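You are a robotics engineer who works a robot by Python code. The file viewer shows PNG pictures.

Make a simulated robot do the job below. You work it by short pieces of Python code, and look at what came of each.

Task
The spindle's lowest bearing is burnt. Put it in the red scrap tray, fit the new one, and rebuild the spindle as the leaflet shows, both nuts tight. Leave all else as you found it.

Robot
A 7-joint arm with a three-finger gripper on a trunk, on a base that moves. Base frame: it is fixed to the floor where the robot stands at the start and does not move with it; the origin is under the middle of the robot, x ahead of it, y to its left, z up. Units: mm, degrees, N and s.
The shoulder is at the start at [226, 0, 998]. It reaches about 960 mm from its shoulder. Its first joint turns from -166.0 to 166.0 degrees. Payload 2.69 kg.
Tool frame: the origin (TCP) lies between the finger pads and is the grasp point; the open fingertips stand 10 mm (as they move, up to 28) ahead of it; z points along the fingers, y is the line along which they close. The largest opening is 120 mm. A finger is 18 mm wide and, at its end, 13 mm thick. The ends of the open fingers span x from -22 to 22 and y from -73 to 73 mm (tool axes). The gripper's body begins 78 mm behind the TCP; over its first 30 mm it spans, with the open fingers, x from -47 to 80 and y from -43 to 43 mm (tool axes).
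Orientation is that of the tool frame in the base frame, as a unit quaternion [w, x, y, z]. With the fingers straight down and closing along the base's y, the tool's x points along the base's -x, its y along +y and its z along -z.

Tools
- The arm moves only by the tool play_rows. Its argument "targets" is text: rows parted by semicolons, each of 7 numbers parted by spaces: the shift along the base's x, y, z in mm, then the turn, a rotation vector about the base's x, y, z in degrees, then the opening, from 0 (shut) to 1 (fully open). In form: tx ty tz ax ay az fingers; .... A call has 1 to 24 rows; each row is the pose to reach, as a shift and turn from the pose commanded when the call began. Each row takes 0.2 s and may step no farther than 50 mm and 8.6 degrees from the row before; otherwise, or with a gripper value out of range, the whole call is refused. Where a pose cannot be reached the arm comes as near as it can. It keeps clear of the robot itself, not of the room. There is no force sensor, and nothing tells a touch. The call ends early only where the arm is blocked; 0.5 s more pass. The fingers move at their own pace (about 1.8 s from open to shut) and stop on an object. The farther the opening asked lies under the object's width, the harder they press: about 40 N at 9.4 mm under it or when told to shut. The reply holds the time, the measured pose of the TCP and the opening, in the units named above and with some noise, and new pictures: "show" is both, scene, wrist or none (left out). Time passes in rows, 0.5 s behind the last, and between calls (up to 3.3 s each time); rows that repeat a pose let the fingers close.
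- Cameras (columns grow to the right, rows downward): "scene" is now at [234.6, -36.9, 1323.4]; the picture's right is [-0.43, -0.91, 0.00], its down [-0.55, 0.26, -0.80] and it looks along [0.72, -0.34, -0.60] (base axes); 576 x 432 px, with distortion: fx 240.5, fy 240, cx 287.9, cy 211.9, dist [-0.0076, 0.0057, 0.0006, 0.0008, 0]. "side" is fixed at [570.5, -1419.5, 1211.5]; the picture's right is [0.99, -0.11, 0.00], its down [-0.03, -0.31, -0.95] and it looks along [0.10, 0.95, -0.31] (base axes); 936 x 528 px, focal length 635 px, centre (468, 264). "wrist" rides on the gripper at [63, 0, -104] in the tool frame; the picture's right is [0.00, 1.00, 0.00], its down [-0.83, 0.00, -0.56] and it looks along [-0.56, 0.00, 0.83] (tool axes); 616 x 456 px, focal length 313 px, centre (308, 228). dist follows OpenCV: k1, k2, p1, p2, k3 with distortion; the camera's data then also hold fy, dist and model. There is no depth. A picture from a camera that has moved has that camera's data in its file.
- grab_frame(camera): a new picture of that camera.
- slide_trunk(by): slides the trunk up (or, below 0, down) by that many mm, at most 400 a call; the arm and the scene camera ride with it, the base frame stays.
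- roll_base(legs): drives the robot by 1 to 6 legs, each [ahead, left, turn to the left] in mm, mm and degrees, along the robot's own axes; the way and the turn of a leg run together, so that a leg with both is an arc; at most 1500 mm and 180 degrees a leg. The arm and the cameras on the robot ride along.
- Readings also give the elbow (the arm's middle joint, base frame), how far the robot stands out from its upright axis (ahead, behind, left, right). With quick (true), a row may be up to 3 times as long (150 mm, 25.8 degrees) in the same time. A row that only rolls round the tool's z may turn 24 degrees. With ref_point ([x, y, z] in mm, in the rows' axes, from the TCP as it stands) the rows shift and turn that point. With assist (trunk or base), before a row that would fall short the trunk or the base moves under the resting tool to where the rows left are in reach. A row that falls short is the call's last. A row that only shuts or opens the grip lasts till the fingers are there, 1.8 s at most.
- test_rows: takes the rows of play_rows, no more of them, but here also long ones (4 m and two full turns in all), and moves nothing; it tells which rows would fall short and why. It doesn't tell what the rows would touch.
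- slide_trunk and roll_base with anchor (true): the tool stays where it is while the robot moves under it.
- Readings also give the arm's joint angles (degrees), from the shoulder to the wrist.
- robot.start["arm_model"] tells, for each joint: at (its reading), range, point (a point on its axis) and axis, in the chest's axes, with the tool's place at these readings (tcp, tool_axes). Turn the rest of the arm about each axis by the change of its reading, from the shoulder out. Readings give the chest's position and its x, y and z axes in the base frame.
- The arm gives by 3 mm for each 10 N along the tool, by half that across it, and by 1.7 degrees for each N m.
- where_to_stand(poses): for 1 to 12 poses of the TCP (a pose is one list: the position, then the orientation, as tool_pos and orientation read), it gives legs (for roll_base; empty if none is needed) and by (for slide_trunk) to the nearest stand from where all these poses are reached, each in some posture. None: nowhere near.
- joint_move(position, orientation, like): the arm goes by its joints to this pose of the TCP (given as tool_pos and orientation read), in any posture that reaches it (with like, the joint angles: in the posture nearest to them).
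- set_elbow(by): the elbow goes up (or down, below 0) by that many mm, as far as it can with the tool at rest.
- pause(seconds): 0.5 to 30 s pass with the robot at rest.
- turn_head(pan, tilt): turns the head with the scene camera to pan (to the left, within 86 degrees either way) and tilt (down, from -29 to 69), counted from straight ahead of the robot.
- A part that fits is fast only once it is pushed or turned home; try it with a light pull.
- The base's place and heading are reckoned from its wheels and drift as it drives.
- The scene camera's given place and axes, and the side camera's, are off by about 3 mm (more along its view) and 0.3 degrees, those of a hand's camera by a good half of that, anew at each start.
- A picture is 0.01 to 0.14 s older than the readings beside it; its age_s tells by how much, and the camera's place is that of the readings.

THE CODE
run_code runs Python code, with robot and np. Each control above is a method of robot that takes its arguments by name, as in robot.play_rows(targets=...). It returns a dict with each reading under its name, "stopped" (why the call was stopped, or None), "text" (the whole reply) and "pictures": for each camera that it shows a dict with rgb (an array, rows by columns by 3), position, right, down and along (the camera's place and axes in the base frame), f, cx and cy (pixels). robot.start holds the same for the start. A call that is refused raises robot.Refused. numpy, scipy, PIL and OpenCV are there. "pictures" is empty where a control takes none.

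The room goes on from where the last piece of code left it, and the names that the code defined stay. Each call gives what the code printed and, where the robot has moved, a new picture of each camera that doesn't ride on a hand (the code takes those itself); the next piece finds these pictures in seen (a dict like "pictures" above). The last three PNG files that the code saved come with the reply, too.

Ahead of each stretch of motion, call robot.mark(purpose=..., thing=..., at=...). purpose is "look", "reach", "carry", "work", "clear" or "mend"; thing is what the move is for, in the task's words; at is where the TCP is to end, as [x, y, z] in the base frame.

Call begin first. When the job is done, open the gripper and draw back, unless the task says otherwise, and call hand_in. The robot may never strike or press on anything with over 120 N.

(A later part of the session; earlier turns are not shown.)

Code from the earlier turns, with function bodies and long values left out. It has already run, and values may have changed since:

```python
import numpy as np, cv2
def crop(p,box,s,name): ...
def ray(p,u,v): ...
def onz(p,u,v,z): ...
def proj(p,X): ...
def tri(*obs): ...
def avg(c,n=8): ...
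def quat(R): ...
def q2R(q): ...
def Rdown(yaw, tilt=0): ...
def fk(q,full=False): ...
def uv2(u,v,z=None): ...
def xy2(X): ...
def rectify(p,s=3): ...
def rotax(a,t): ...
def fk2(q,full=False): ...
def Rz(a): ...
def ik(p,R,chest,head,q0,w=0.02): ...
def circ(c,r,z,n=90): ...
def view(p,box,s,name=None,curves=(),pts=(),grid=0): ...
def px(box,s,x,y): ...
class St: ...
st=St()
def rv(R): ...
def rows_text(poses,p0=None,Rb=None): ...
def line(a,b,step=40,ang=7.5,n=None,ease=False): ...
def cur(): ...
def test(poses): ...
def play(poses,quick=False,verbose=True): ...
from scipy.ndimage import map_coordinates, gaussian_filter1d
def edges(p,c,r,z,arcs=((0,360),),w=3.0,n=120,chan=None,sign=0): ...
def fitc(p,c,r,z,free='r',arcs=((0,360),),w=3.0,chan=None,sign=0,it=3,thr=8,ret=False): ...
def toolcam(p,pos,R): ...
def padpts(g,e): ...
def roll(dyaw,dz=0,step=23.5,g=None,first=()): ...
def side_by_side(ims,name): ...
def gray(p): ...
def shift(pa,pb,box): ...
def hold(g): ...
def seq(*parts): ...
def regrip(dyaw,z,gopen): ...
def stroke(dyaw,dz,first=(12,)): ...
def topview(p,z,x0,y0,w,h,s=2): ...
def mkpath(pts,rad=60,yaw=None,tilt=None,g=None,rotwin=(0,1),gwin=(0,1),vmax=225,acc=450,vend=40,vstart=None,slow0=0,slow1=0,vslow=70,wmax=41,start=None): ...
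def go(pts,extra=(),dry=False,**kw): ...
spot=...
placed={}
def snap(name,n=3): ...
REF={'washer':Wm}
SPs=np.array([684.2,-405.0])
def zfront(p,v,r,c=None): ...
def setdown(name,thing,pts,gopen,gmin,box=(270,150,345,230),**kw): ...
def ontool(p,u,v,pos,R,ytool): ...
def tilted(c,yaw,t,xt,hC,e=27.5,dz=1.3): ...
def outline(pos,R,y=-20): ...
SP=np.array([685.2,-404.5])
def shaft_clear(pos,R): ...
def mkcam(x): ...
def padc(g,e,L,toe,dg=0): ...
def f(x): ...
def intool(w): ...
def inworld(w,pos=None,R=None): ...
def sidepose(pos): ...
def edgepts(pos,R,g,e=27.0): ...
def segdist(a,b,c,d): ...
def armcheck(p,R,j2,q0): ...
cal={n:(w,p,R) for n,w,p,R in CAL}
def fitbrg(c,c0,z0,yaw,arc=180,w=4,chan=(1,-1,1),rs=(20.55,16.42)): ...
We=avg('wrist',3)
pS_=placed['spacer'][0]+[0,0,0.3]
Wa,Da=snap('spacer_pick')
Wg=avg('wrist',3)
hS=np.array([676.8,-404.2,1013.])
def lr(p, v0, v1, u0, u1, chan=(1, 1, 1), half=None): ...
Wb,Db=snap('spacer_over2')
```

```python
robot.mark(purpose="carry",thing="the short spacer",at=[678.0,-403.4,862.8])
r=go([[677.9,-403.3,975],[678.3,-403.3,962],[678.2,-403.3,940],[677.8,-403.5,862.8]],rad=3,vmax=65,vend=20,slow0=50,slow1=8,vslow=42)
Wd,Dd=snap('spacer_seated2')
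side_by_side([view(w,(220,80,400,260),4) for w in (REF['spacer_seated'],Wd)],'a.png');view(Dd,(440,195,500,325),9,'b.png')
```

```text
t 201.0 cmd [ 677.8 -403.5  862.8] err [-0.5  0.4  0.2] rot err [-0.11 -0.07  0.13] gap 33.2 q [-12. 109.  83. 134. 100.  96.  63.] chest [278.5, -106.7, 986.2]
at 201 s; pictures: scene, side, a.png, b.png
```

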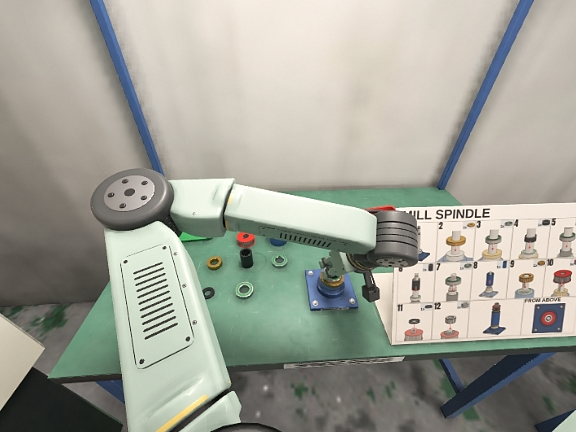

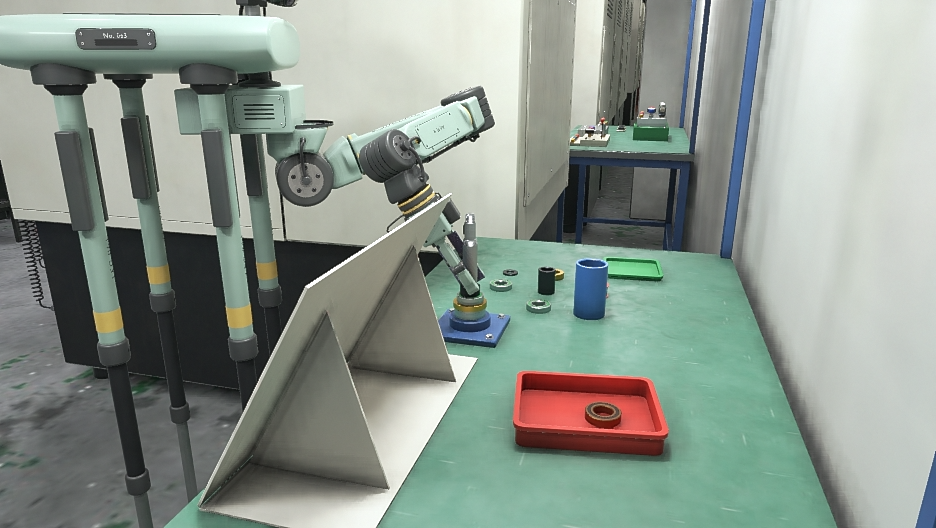

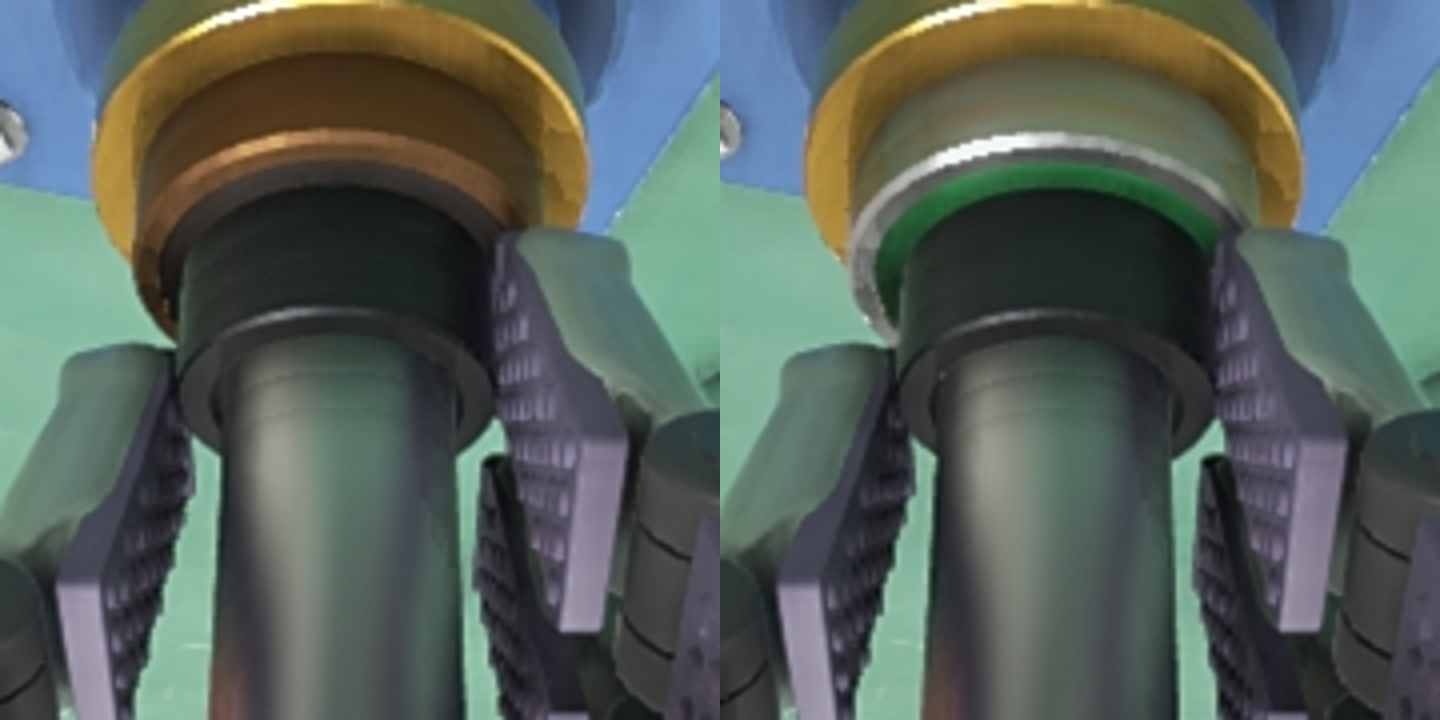

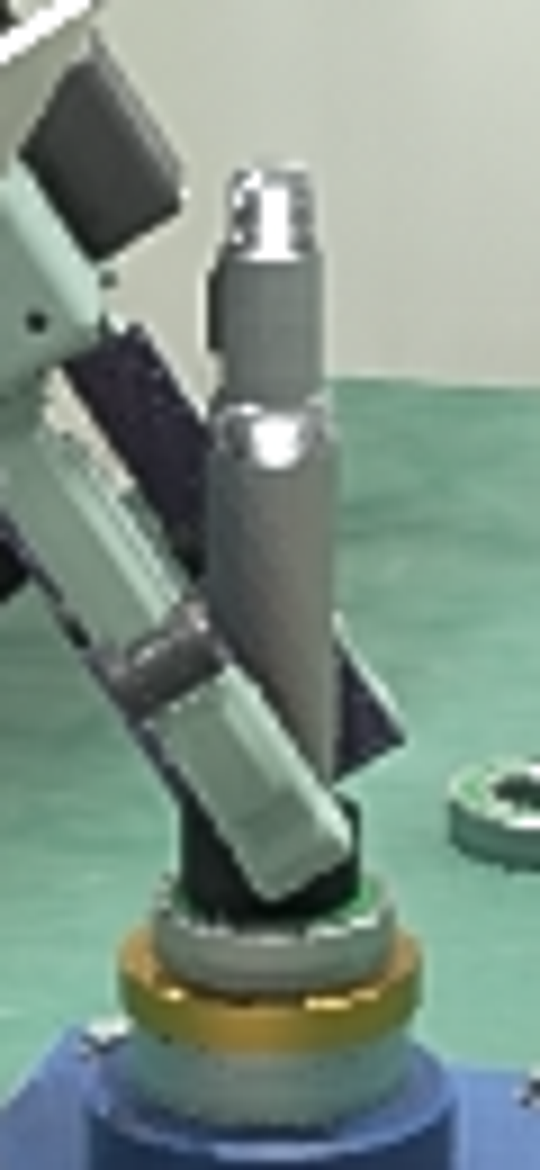

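```python
robot.mark(purpose="clear",thing="the short spacer",at=[677.8,-403.5,864.8])
r=play([(np.array([677.8,-403.5,864.5]),st.R,st.g),(np.array([677.8,-403.5,864.5]),st.R,47)])
pB=placed['B'][0]+[0,0,-0.5]
robot.mark(purpose="reach",thing="the middle bearing",at=list(pB))
r=go([[677.8,-403.5,1040],[*pB[:2],1000],pB],rad=[(25,45),(90,100)],yaw=-6,tilt=24,g=57,rotwin=(165,-60),gwin=(165,-60),slow0=20,slow1=15)
Wa,Da=snap('B_pick')
print(shift(REF['B'],Wa,(262,135,345,215)))
o,i=fitbrg(inworld(Wa),spot['B'],771,-6);print(o,i,o[:3]-st.p)
o,i=fitbrg(inworld(*cal['B_hover']),SP,990,-6);print('earlier grip',o[:3]-cal['B_hover'][1])
side_by_side([view(w,(220,90,400,260),4) for w in (REF['B'],Wa)],'a.png');view(Da,(440,195,530,335),8,'b.png',[circ(SPs,17,843.7),circ(SPs,23.5,827.7)])
```

```text
t 202.1 cmd [ 677.8 -403.5  864.5] err [ 1.3 -0.7 -0.3] rot err [-0.11 -0.07  0.13] gap 47.0 q [-12. 109.  83. 134. 100.  96.  63.] chest [278.6, -106.8, 986.1]
t 205.8 cmd [ 767.06 -196.21  794.47] err [0.74 0.31 0.03] rot err [ 0.06  0.07 -0.32] gap 55.3 q [-55.  92.  86. 141. 109.  87. 100.] chest [278.6, -106.8, 985.4]
(np.float64(-0.20000000000000018), np.float64(1.7999999999999998), 0.99)
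[ 772.05 -196.81  771.57   20.55    0.06    0.97] [ 772.43 -196.86  771.22   16.42    0.05    1.  ] [  4.99  -0.6  -22.9 ]
earlier grip [  5.15  -0.52 -21.36]
at 206 s; pictures: scene, side, a.png, b.png
```

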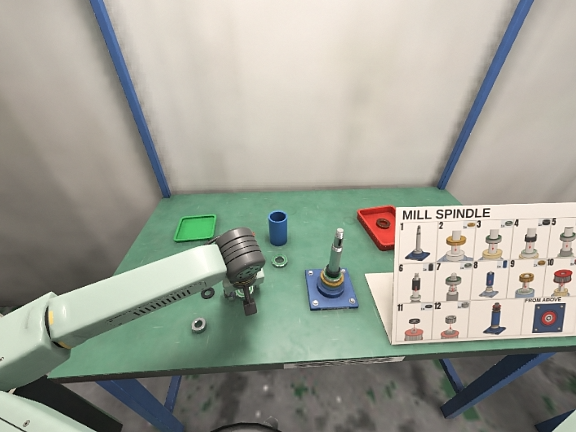

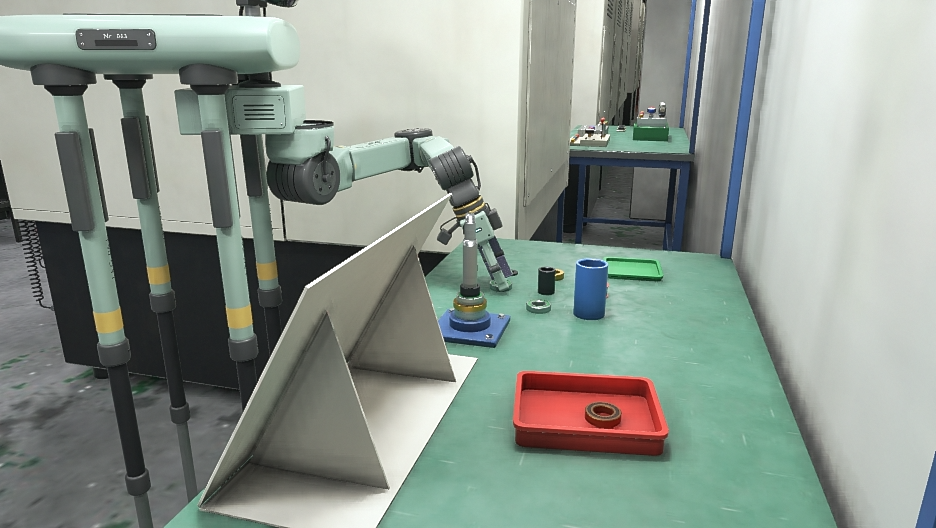

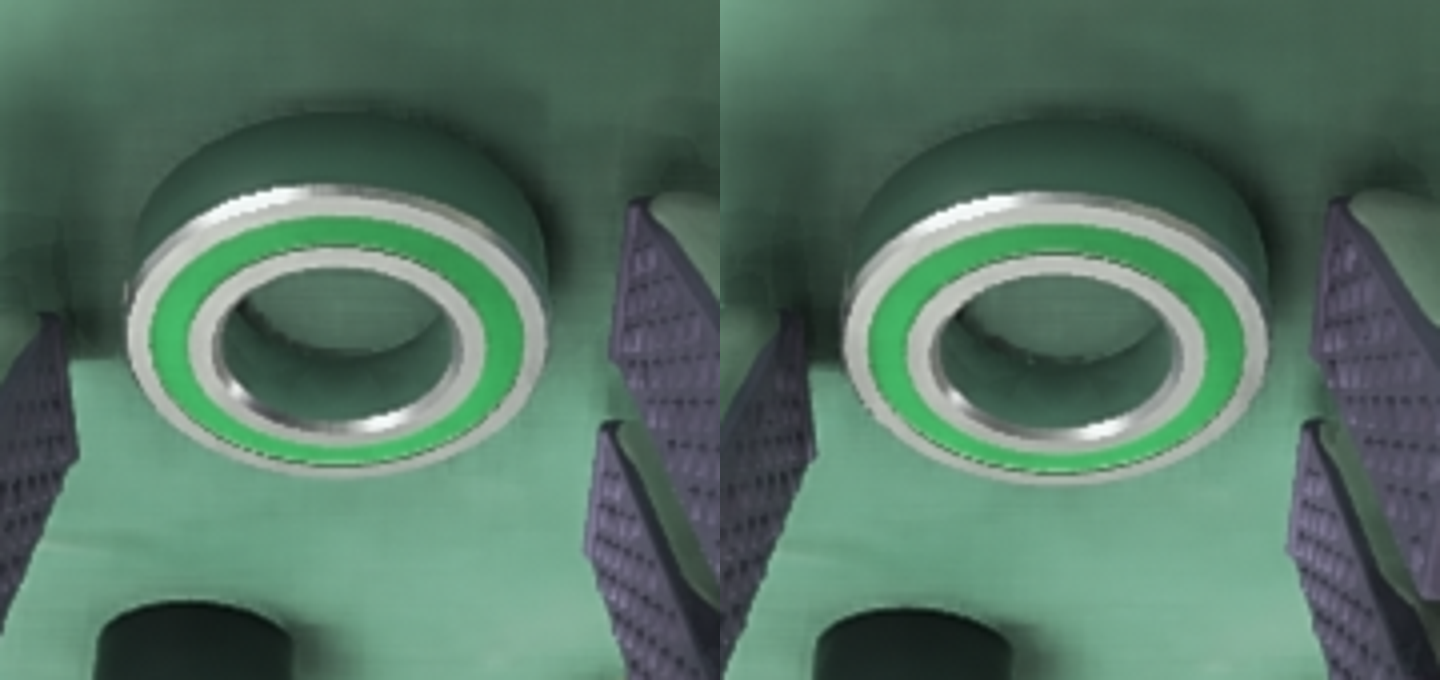

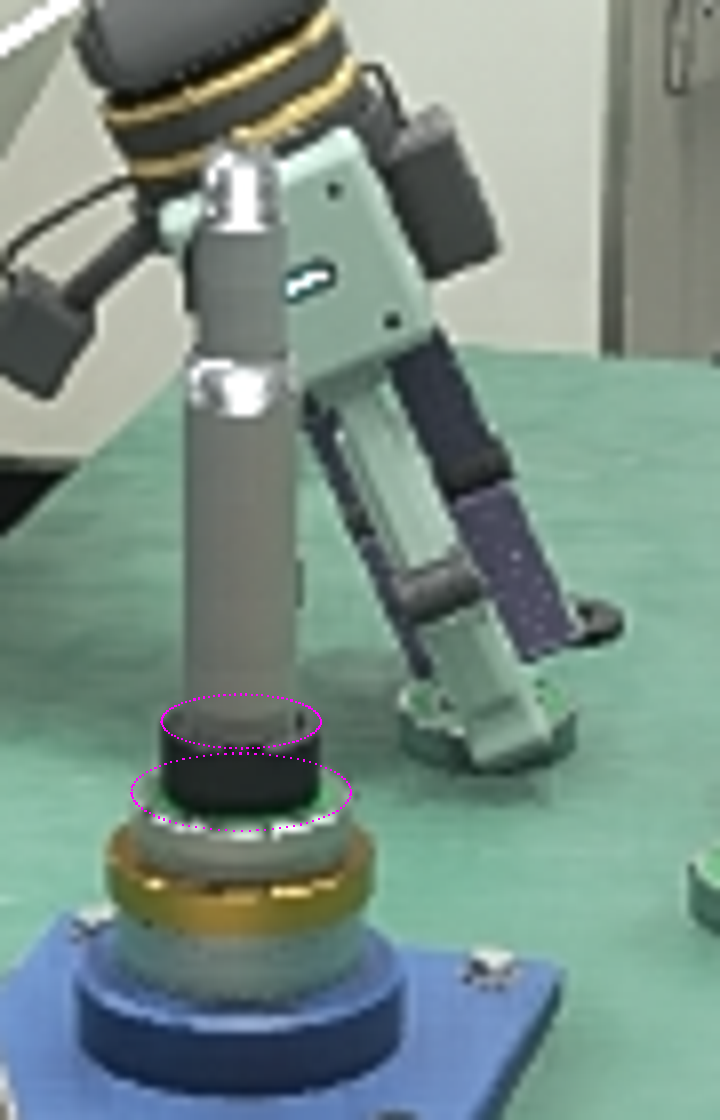

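```python
r=play(hold(33));assert 43<r['finger_gap']<48
hS=np.array([680.1,-404.0,989.5])
robot.mark(purpose="carry",thing="the middle bearing",at=list(hS))
r=go([[*st.p[:2],1000],[hS[0],hS[1],1050],hS],rad=[(110,70),(60,28)],vmax=190,slow0=12,slow1=35,vslow=60,acc=350)
Wb,Db=snap('B_over')
def tipcheck(Wb,z=968.0):
    c=inworld(Wb);return fitc(c,SP,6.6,z,w=4,it=4)
c=inworld(Wb);o,i=fitbrg(c,st.p[:2]+[5,-.6],st.p[2]-22.9,-6);print(o,i,tipcheck(Wb))
view(Wb,(220,60,400,230),5,'a.png');view(Db,(445,190,495,270),12,'b.png')
print('side',lr(Db,218,221,450,490,half=8),'shaft',lr(Db,250,256,458,482,half=7))
```

```text
t 206.7 cmd [ 767.06 -196.21  794.47] err [ 0.74  0.31 -0.07] rot err [ 0.06  0.07 -0.32] gap 45.2 q [-55.  92.  86. 141. 109.  87. 100.] chest [278.5, -106.7, 985.4]
t 210.4 cmd [ 680.1 -404.   989.5] err [ 1.1 -0.1 -0.7] rot err [ 0.14 -0.04 -0.18] gap 45.2 q [-15. 116.  67. 121.  80. 101.  77.] chest [277.3, -106.7, 985.4]
[ 684.91 -404.52  965.66   20.55    0.05    0.98] [ 685.29 -404.59  965.3    16.42    0.05    1.  ] [ 686.35 -404.96  968.      6.7     0.06    0.94]
side (np.float64(456.0), np.float64(484.0), np.float64(470.0)) shaft (np.float64(462.95), np.float64(477.45), np.float64(470.2))
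at 210 s; pictures: scene, side, a.png, b.png
```

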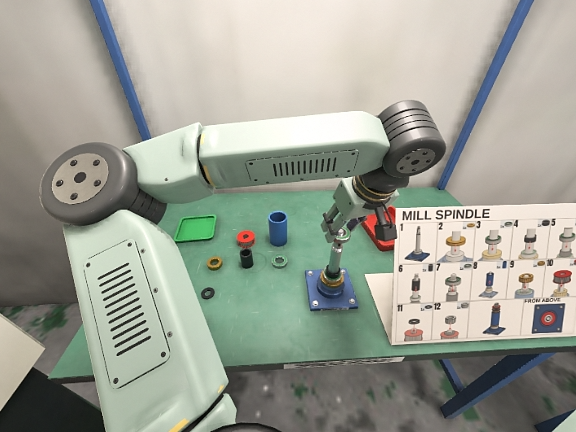

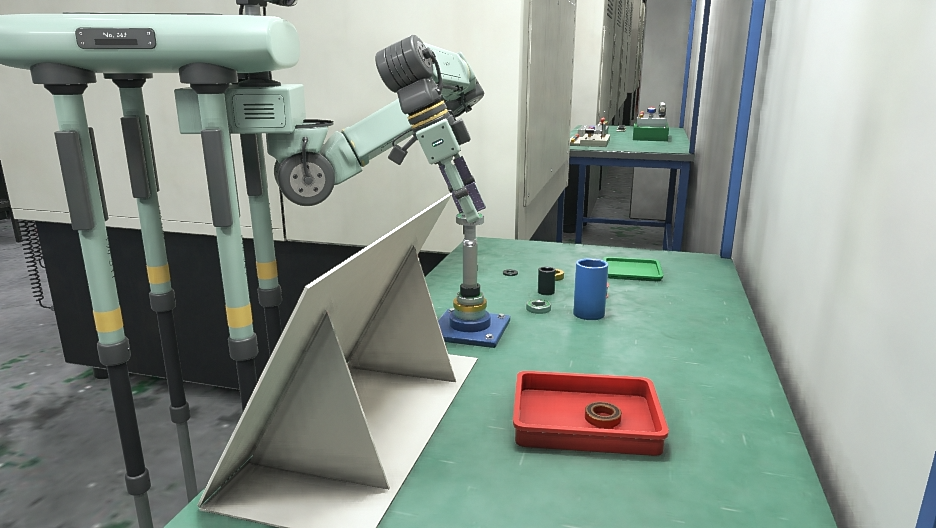

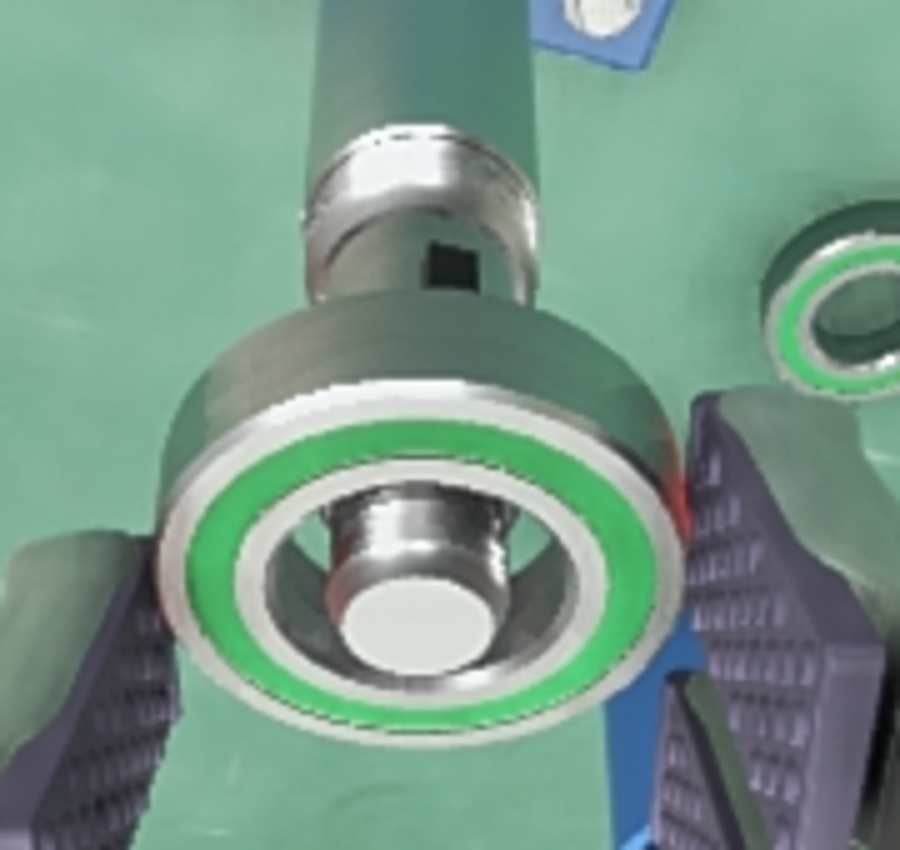

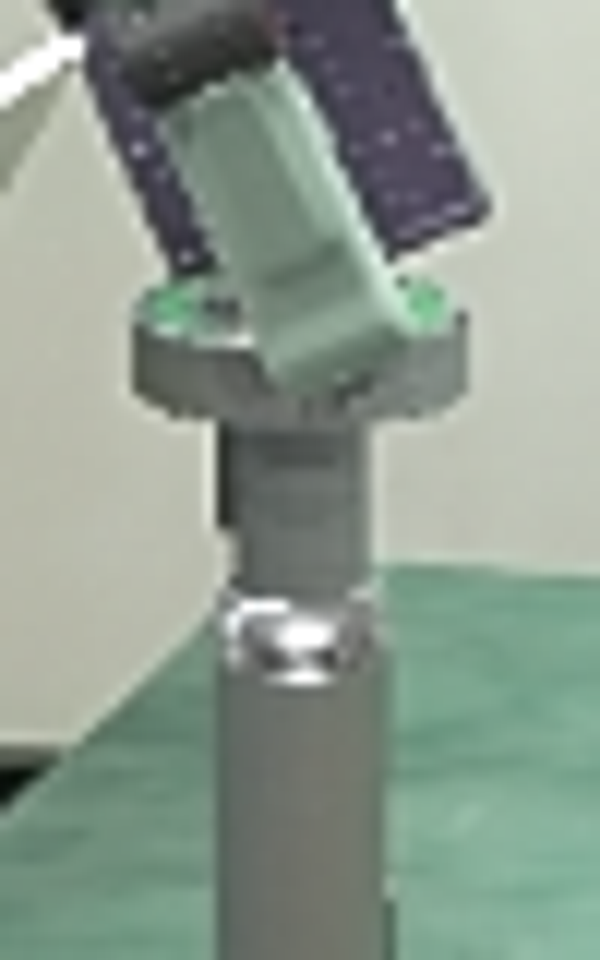

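```python
robot.mark(purpose="carry",thing="the middle bearing",at=[680.3,-404.2,876.8])
r=go([[679.9,-404.2,984],[679.9,-404.2,972],[680.3,-404.3,960],[680.3,-404.2,876.8]],rad=2,vmax=65,vend=20,slow0=50,slow1=8,vslow=42)
Wd,Dd=snap('B_seated2')
side_by_side([view(w,(220,80,400,260),4) for w in (REF['B_seated'],Wd)],'a.png');view(Dd,(440,195,500,325),9,'b.png',[circ(SPs,23.5,855.7),circ(SPs,23.5,843.7)])
print(fitbrg(inworld(Wd),SP,854,-6,115))
```

```text
t 213.1 cmd [ 680.3 -404.2  876.8] err [0.3 0.5 2. ] rot err [ 0.13 -0.18 -0.18] gap 45.2 q [-14. 110.  80. 130.  91.  93.  70.] chest [277.1, -106.6, 985.6]
(array([ 685.31, -404.74,  852.73,   20.55,    0.05,    0.99]), array([ 685.61, -404.81,  852.48,   16.42,    0.05,    0.99]))
at 213 s; pictures: scene, side, a.png, b.png
```

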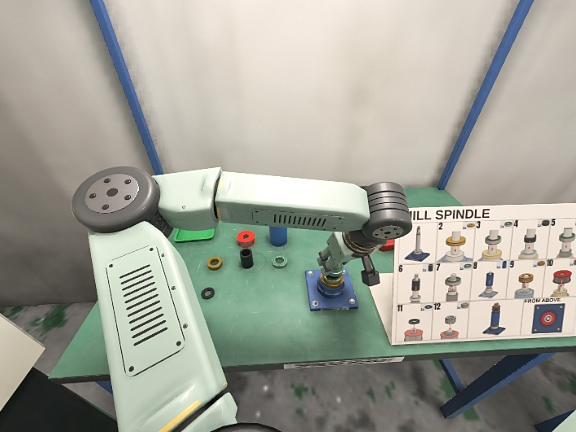

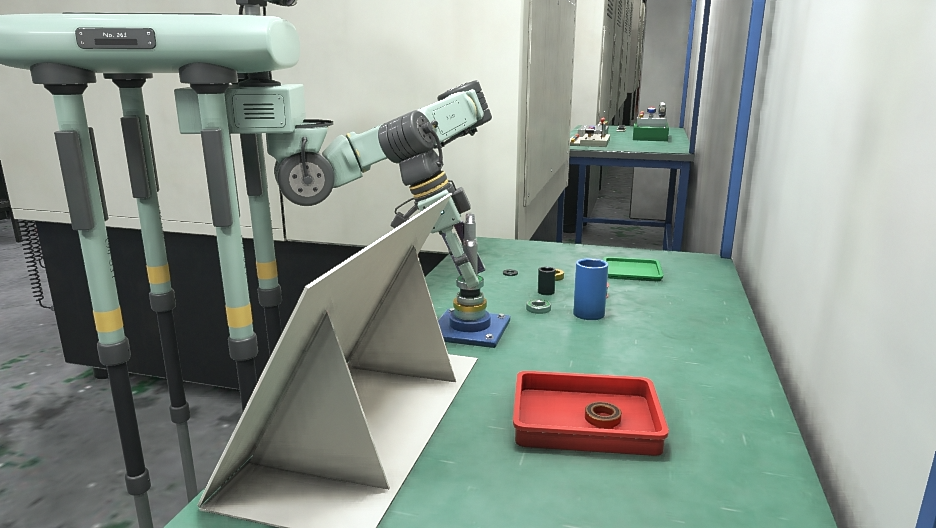

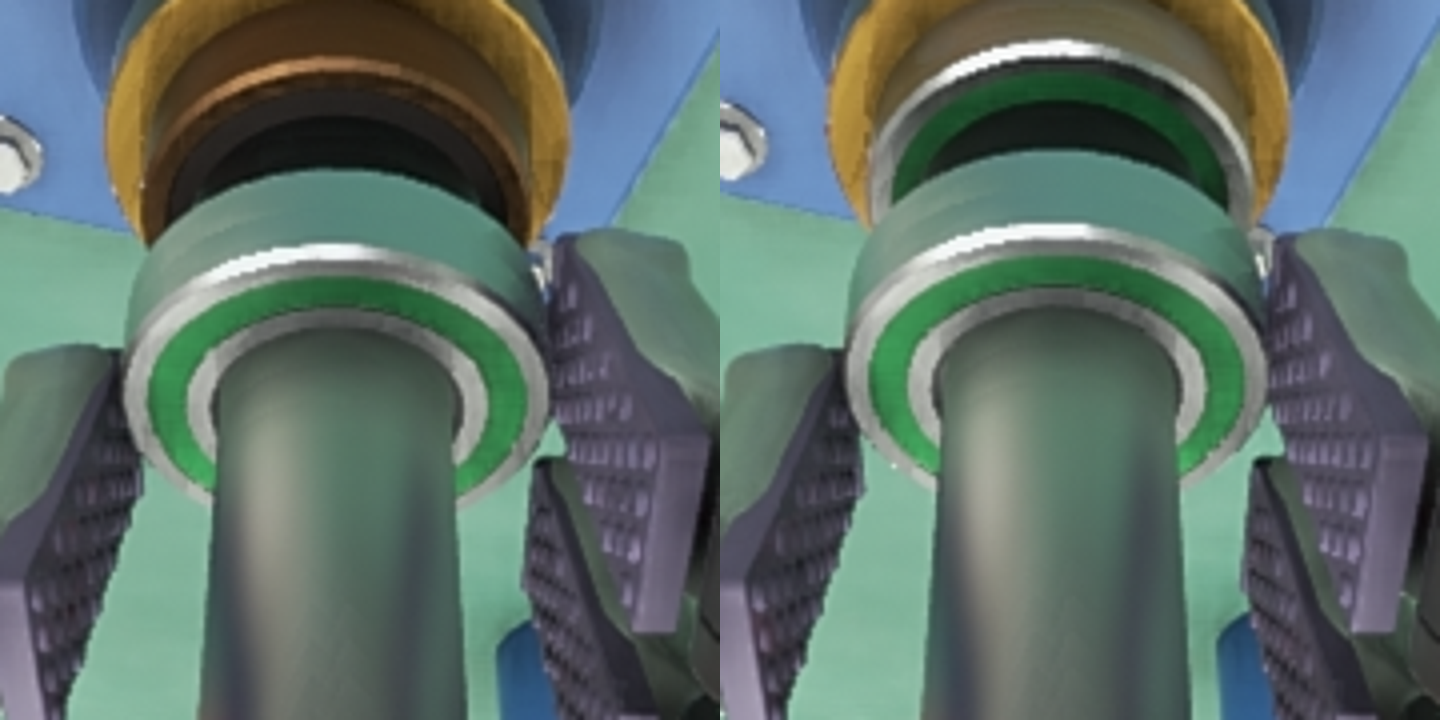

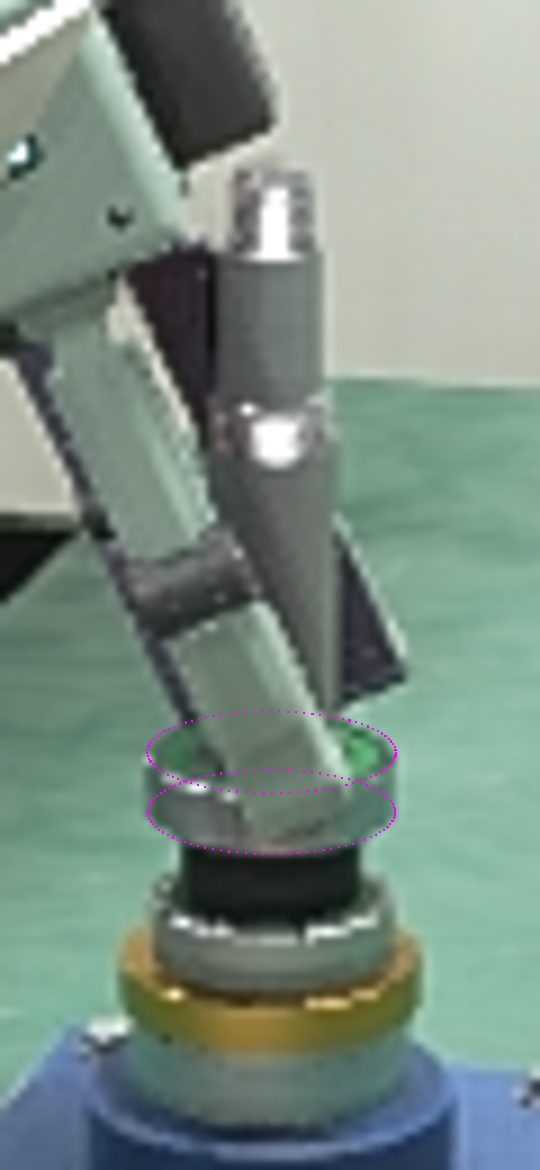

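```python
def letgo(thing,dz,g):
    p=st.p+[0,0,dz];robot.mark(purpose="clear",thing=thing,at=list(p))
    return play([(p,st.R,g)])
letgo("the middle bearing",1.6,58)
p=placed['sleeve'][0]
robot.mark(purpose="reach",thing="the long sleeve",at=list(p))
r=go([[*st.p[:2],1040],[*p[:2],1000],p],rad=[(25,45),(90,90)],yaw=-22,tilt=0,g=48,rotwin=(150,-90),gwin=(150,-90),slow0=20,slow1=20)
Wa,Da=snap('sleeve_pick')
print(shift(REF['sleeve'],Wa,(265,170,345,255)))
side_by_side([view(w,(220,90,400,290),4) for w in (REF['sleeve'],Wa)],'a.png')
```

```text
t 213.9 cmd [ 680.3 -404.2  878.4] err [0.3 0.2 0. ] rot err [ 0.14 -0.04 -0.18] gap 57.7 q [-14. 110.  80. 130.  91.  93.  70.] chest [277.3, -106.7, 985.4]
t 217.7 cmd [ 860.44 -232.14  809.5 ] err [ 1.06 -1.06  0.2 ] rot err [-0.22  0.04 -0.01] gap 48.1 q [-37.  94.  85. 103.  84.  94. 136.] chest [278.4, -106.4, 984.5]
(np.float64(-2.1), np.float64(1.0999999999999996), 0.99)
at 218 s; pictures: scene, side, a.png
```

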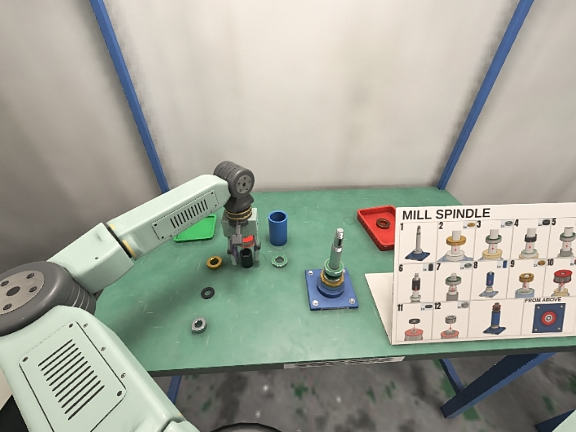

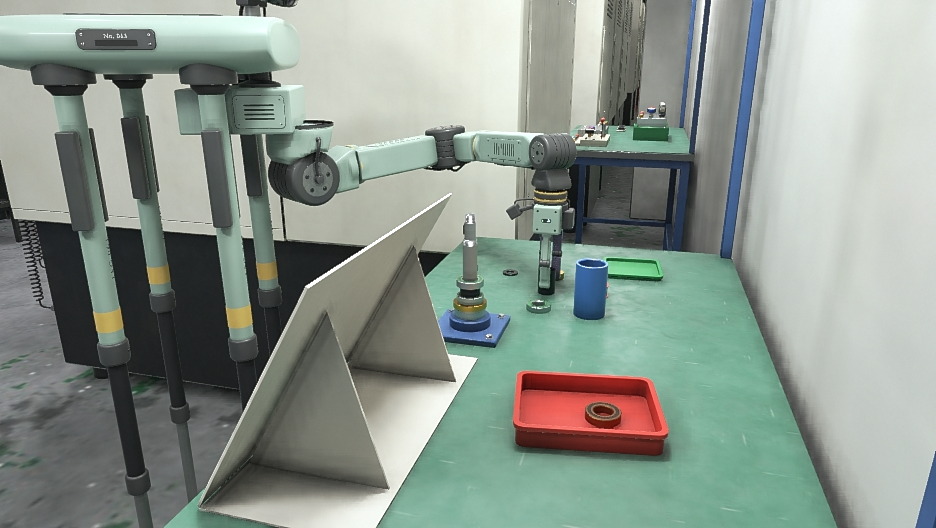

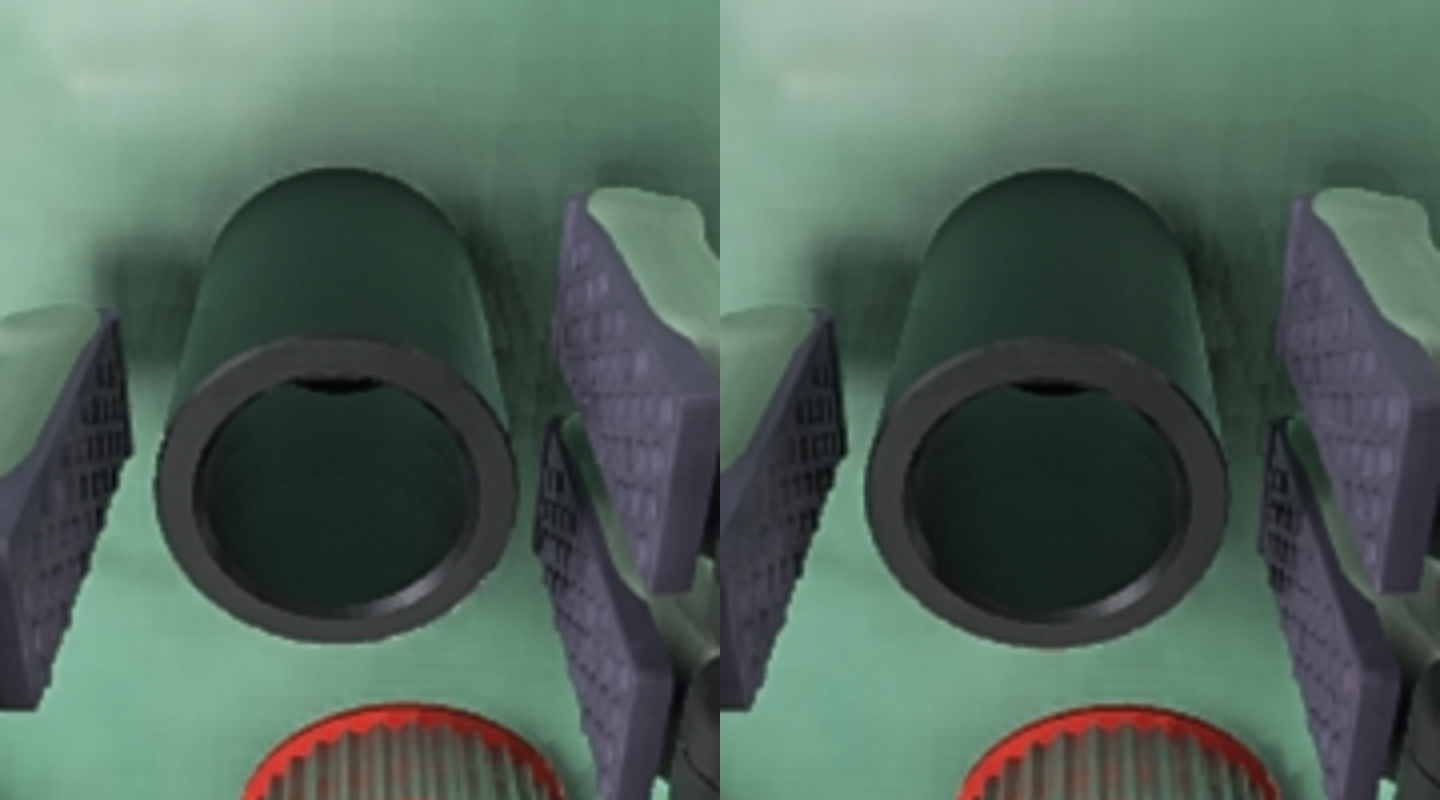

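```python
r=play(hold(20));assert 31<r['finger_gap']<37
hS=np.array([685.1,-404.4,1005.5])
robot.mark(purpose="carry",thing="the long sleeve",at=list(hS))
r=go([[*st.p[:2],1020],[hS[0],hS[1],1068],hS],rad=[(110,70),(60,28)],yaw=-6,rotwin=(80,-60),vmax=200,slow0=12,slow1=35,vslow=60,acc=400)
Wb,Db=snap('sleeve_over')
view(Wb,(220,40,400,260),4.5,'a.png');view(Db,(445,180,495,270),12,'b.png')
print('side',lr(Db,218,221,455,485,half=8),'shaft',lr(Db,250,256,458,482,half=7))
c=inworld(Wb);print('sleeve top',fitc(c,st.p[:2],17.1,st.p[2]-1.5,w=4),'B',fitbrg(c,SP,854.8,-6,70))
```

```text
t 218.6 cmd [ 860.44 -232.14  809.5 ] err [ 1.06 -1.16  0.2 ] rot err [-0.22  0.04 -0.01] gap 34.1 q [-37.  94.  85. 103.  84.  94. 136.] chest [278.5, -106.4, 984.4]
t 222.2 cmd [ 685.1 -404.4 1005.5] err [ 0.7  0.  -0.1] rot err [ 0.11 -0.01  0.04] gap 34.1 q [-16. 117.  70. 104.  59. 101.  90.] chest [278.5, -106.4, 984.3]
side (np.float64(459.35), np.float64(480.0), np.float64(469.68)) shaft (np.float64(462.95), np.float64(477.45), np.float64(470.2))
sleeve top [ 685.42 -404.48 1004.     17.46    0.12    0.77] B (array([ 686.18, -405.03,  850.4 ,   20.55,    0.08,    1.  ]), array([ 684.79, -404.92,  857.36,   16.42,    0.06,    1.  ]))
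at 222 s; pictures: scene, side, a.png, b.png
```

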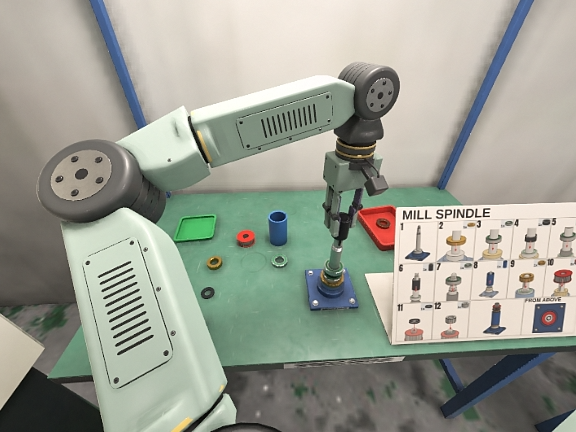

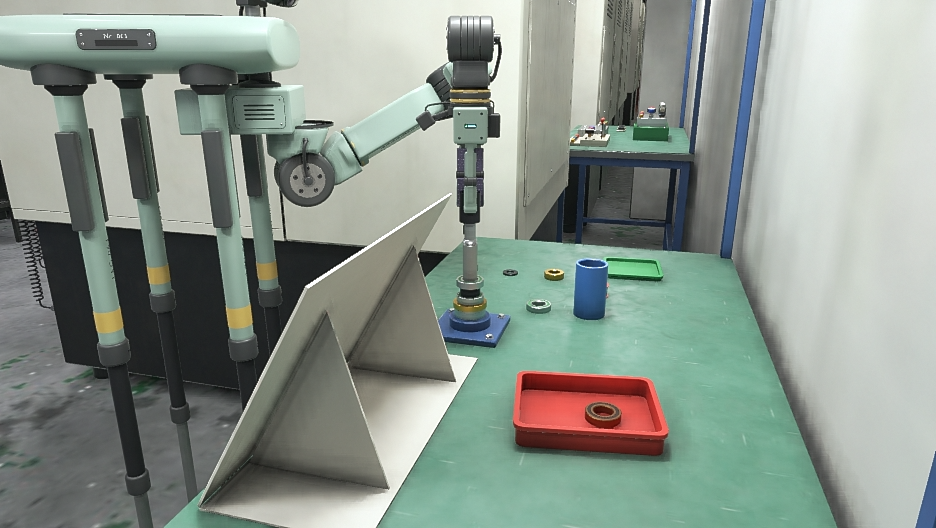

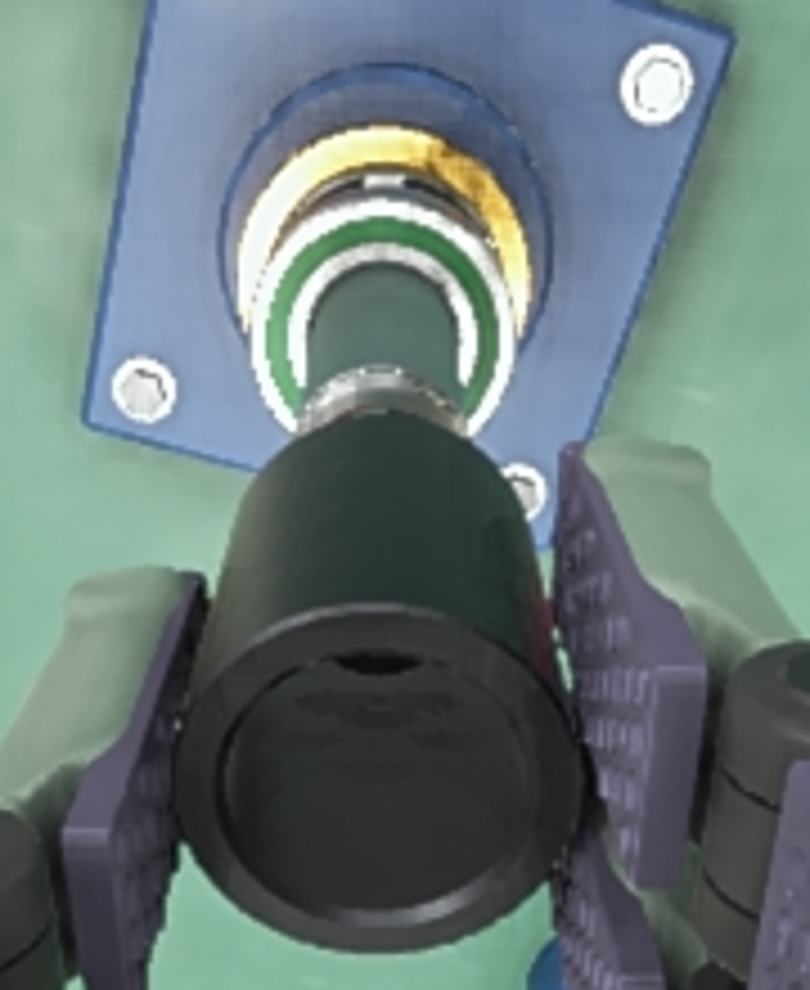

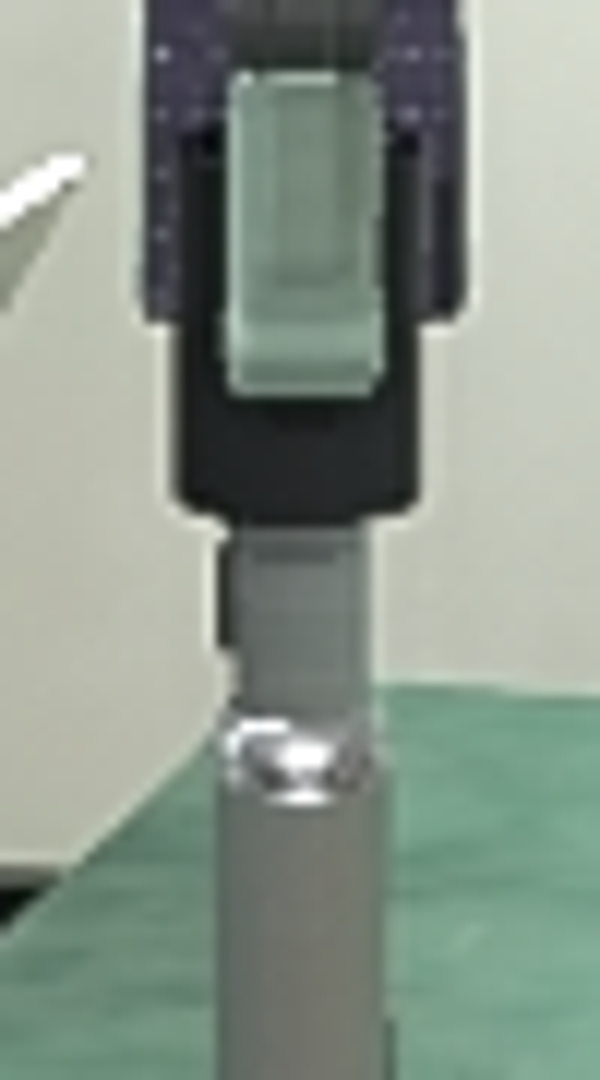

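```python
robot.mark(purpose="carry",thing="the long sleeve",at=[685.6,-404.7,904.3])
r=go([[685.3,-404.6,1000],[685.3,-404.6,988],[685.7,-404.7,976],[685.6,-404.7,904.3]],rad=2,vmax=60,vend=20,slow0=50,slow1=8,vslow=42)
Wd,Dd=snap('sleeve_seated2')
side_by_side([view(w,(220,80,400,300),3.5) for w in (REF['sleeve_seated'],Wd)],'a.png');view(Dd,(440,195,500,325),9,'b.png',[circ(SPs,17,855.7),circ(SPs,17,904.8)])
```

```text
t 224.7 cmd [ 685.6 -404.7  904.3] err [1.1 0.8 0.4] rot err [ 0.11 -0.12 -0.07] gap 34.1 q [-16. 110.  79. 113.  68.  92.  87.] chest [278.4, -106.3, 984.4]
at 225 s; pictures: scene, side, a.png, b.png
```

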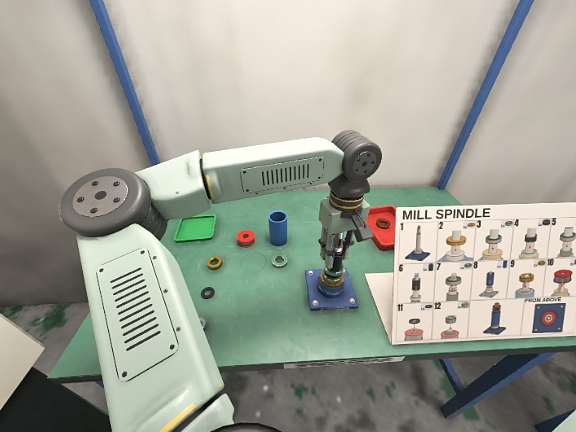

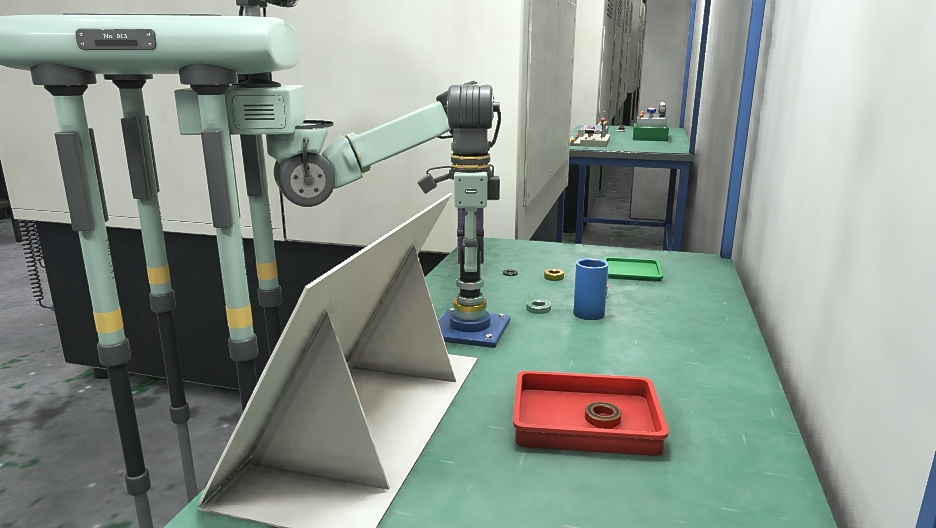

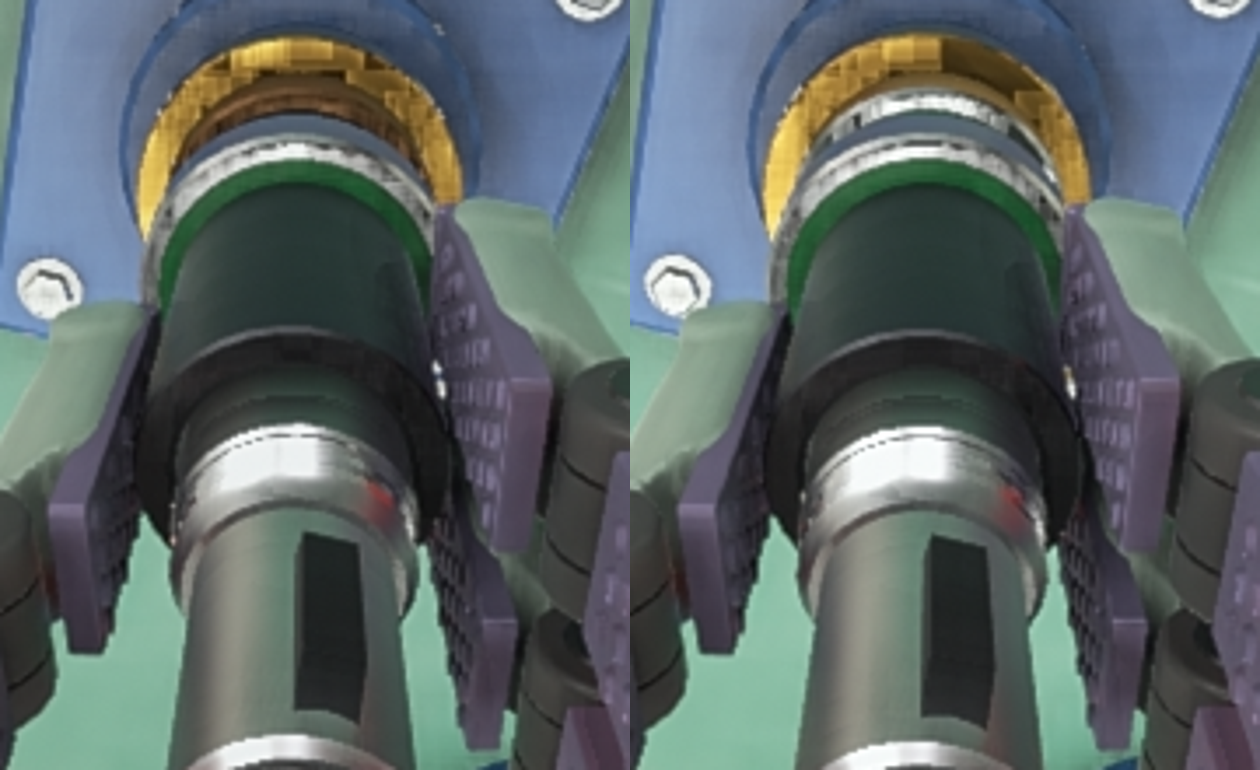

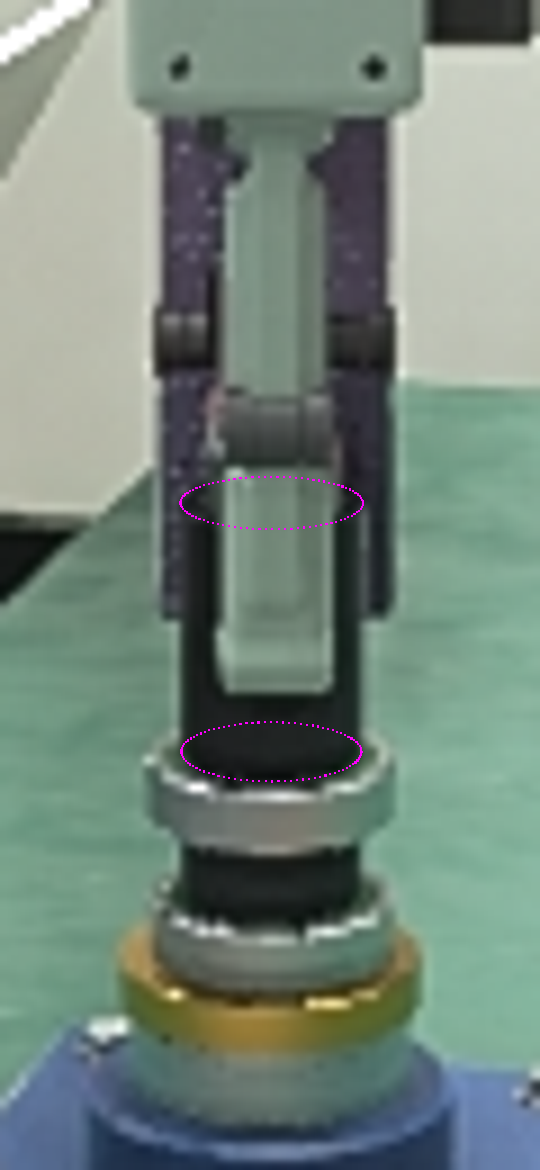

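```python
letgo("the long sleeve",0.8,48)
p=placed['A'][0]
robot.mark(purpose="reach",thing="the top bearing",at=list(p))
r=go([[*st.p[:2],1035],[*p[:2],1000],p],rad=[(25,45),(80,100)],yaw=-22,g=60,rotwin=(110,-90),gwin=(110,-90),slow0=20,slow1=20)
Wa,Da=snap('A_pick')
sh=shift(REF['A'],Wa,(262,150,345,235));print(sh)
assert abs(sh[0])<5 and abs(sh[1])<4
r=play(hold(33));assert 43<r['finger_gap']<48
hS=np.array([685.2,-404.5,985.5])
robot.mark(purpose="carry",thing="the top bearing",at=list(hS))
r=go([[*st.p[:2],1005],[hS[0],hS[1],1046],hS],rad=[(100,60),(55,28)],yaw=-6,rotwin=(80,-60),vmax=200,slow0=12,slow1=35,vslow=60,acc=400)
Wb,Db=snap('A_over')
c=inworld(Wb);o,i=fitbrg(c,st.p[:2],st.p[2]-18.5,-6);print(o,i,tipcheck(Wb))
view(Wb,(220,70,400,260),5,'a.png');view(Db,(445,190,495,270),12,'b.png')
print('side',lr(Db,218,221,450,490,half=8),'shaft',lr(Db,260,266,455,485,half=7))
```

```text
t 225.5 cmd [ 685.6 -404.7  905.1] err [ 1.2  0.8 -0.5] rot err [-0.01 -0.11 -0.07] gap 48.3 q [-16. 110.  79. 113.  68.  92.  87.] chest [278.5, -106.4, 984.3]
t 228.7 cmd [ 825.06 -320.31  789.3 ] err [ 0.44 -0.09 -1.5 ] rot err [-0.02 -0.11 -0.01] gap 59.7 q [-26.  94.  87. 104.  86.  92. 124.] chest [277.4, -106.6, 986.7]
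(np.float64(0.5), np.float64(0.09999999999999964), 0.99)
t 230.1 cmd [ 825.06 -320.31  789.3 ] err [ 0.34  0.01 -1.4 ] rot err [-0.02 -0.11 -0.01] gap 45.8 q [-26.  94.  87. 104.  86.  92. 124.] chest [277.4, -106.6, 986.7]
t 233.6 cmd [ 685.2 -404.5  985.5] err [ 1.7 -0.3 -0.1] rot err [-0.23  0.01  0.04] gap 45.8 q [-16. 115.  72. 106.  61.  99.  89.] chest [277.2, -106.8, 987.6]
[ 685.18 -404.51  967.99   20.55    0.04    1.  ] [ 685.21 -404.54  968.01   16.42    0.04    1.  ] [ 684.69 -404.62  968.      6.78    0.14    0.78]
side (np.float64(457.0), np.float64(485.0), np.float64(471.0)) shaft (np.float64(460.1), np.float64(480.15), np.float64(470.13))
at 234 s; pictures: scene, side, a.png, b.png
```

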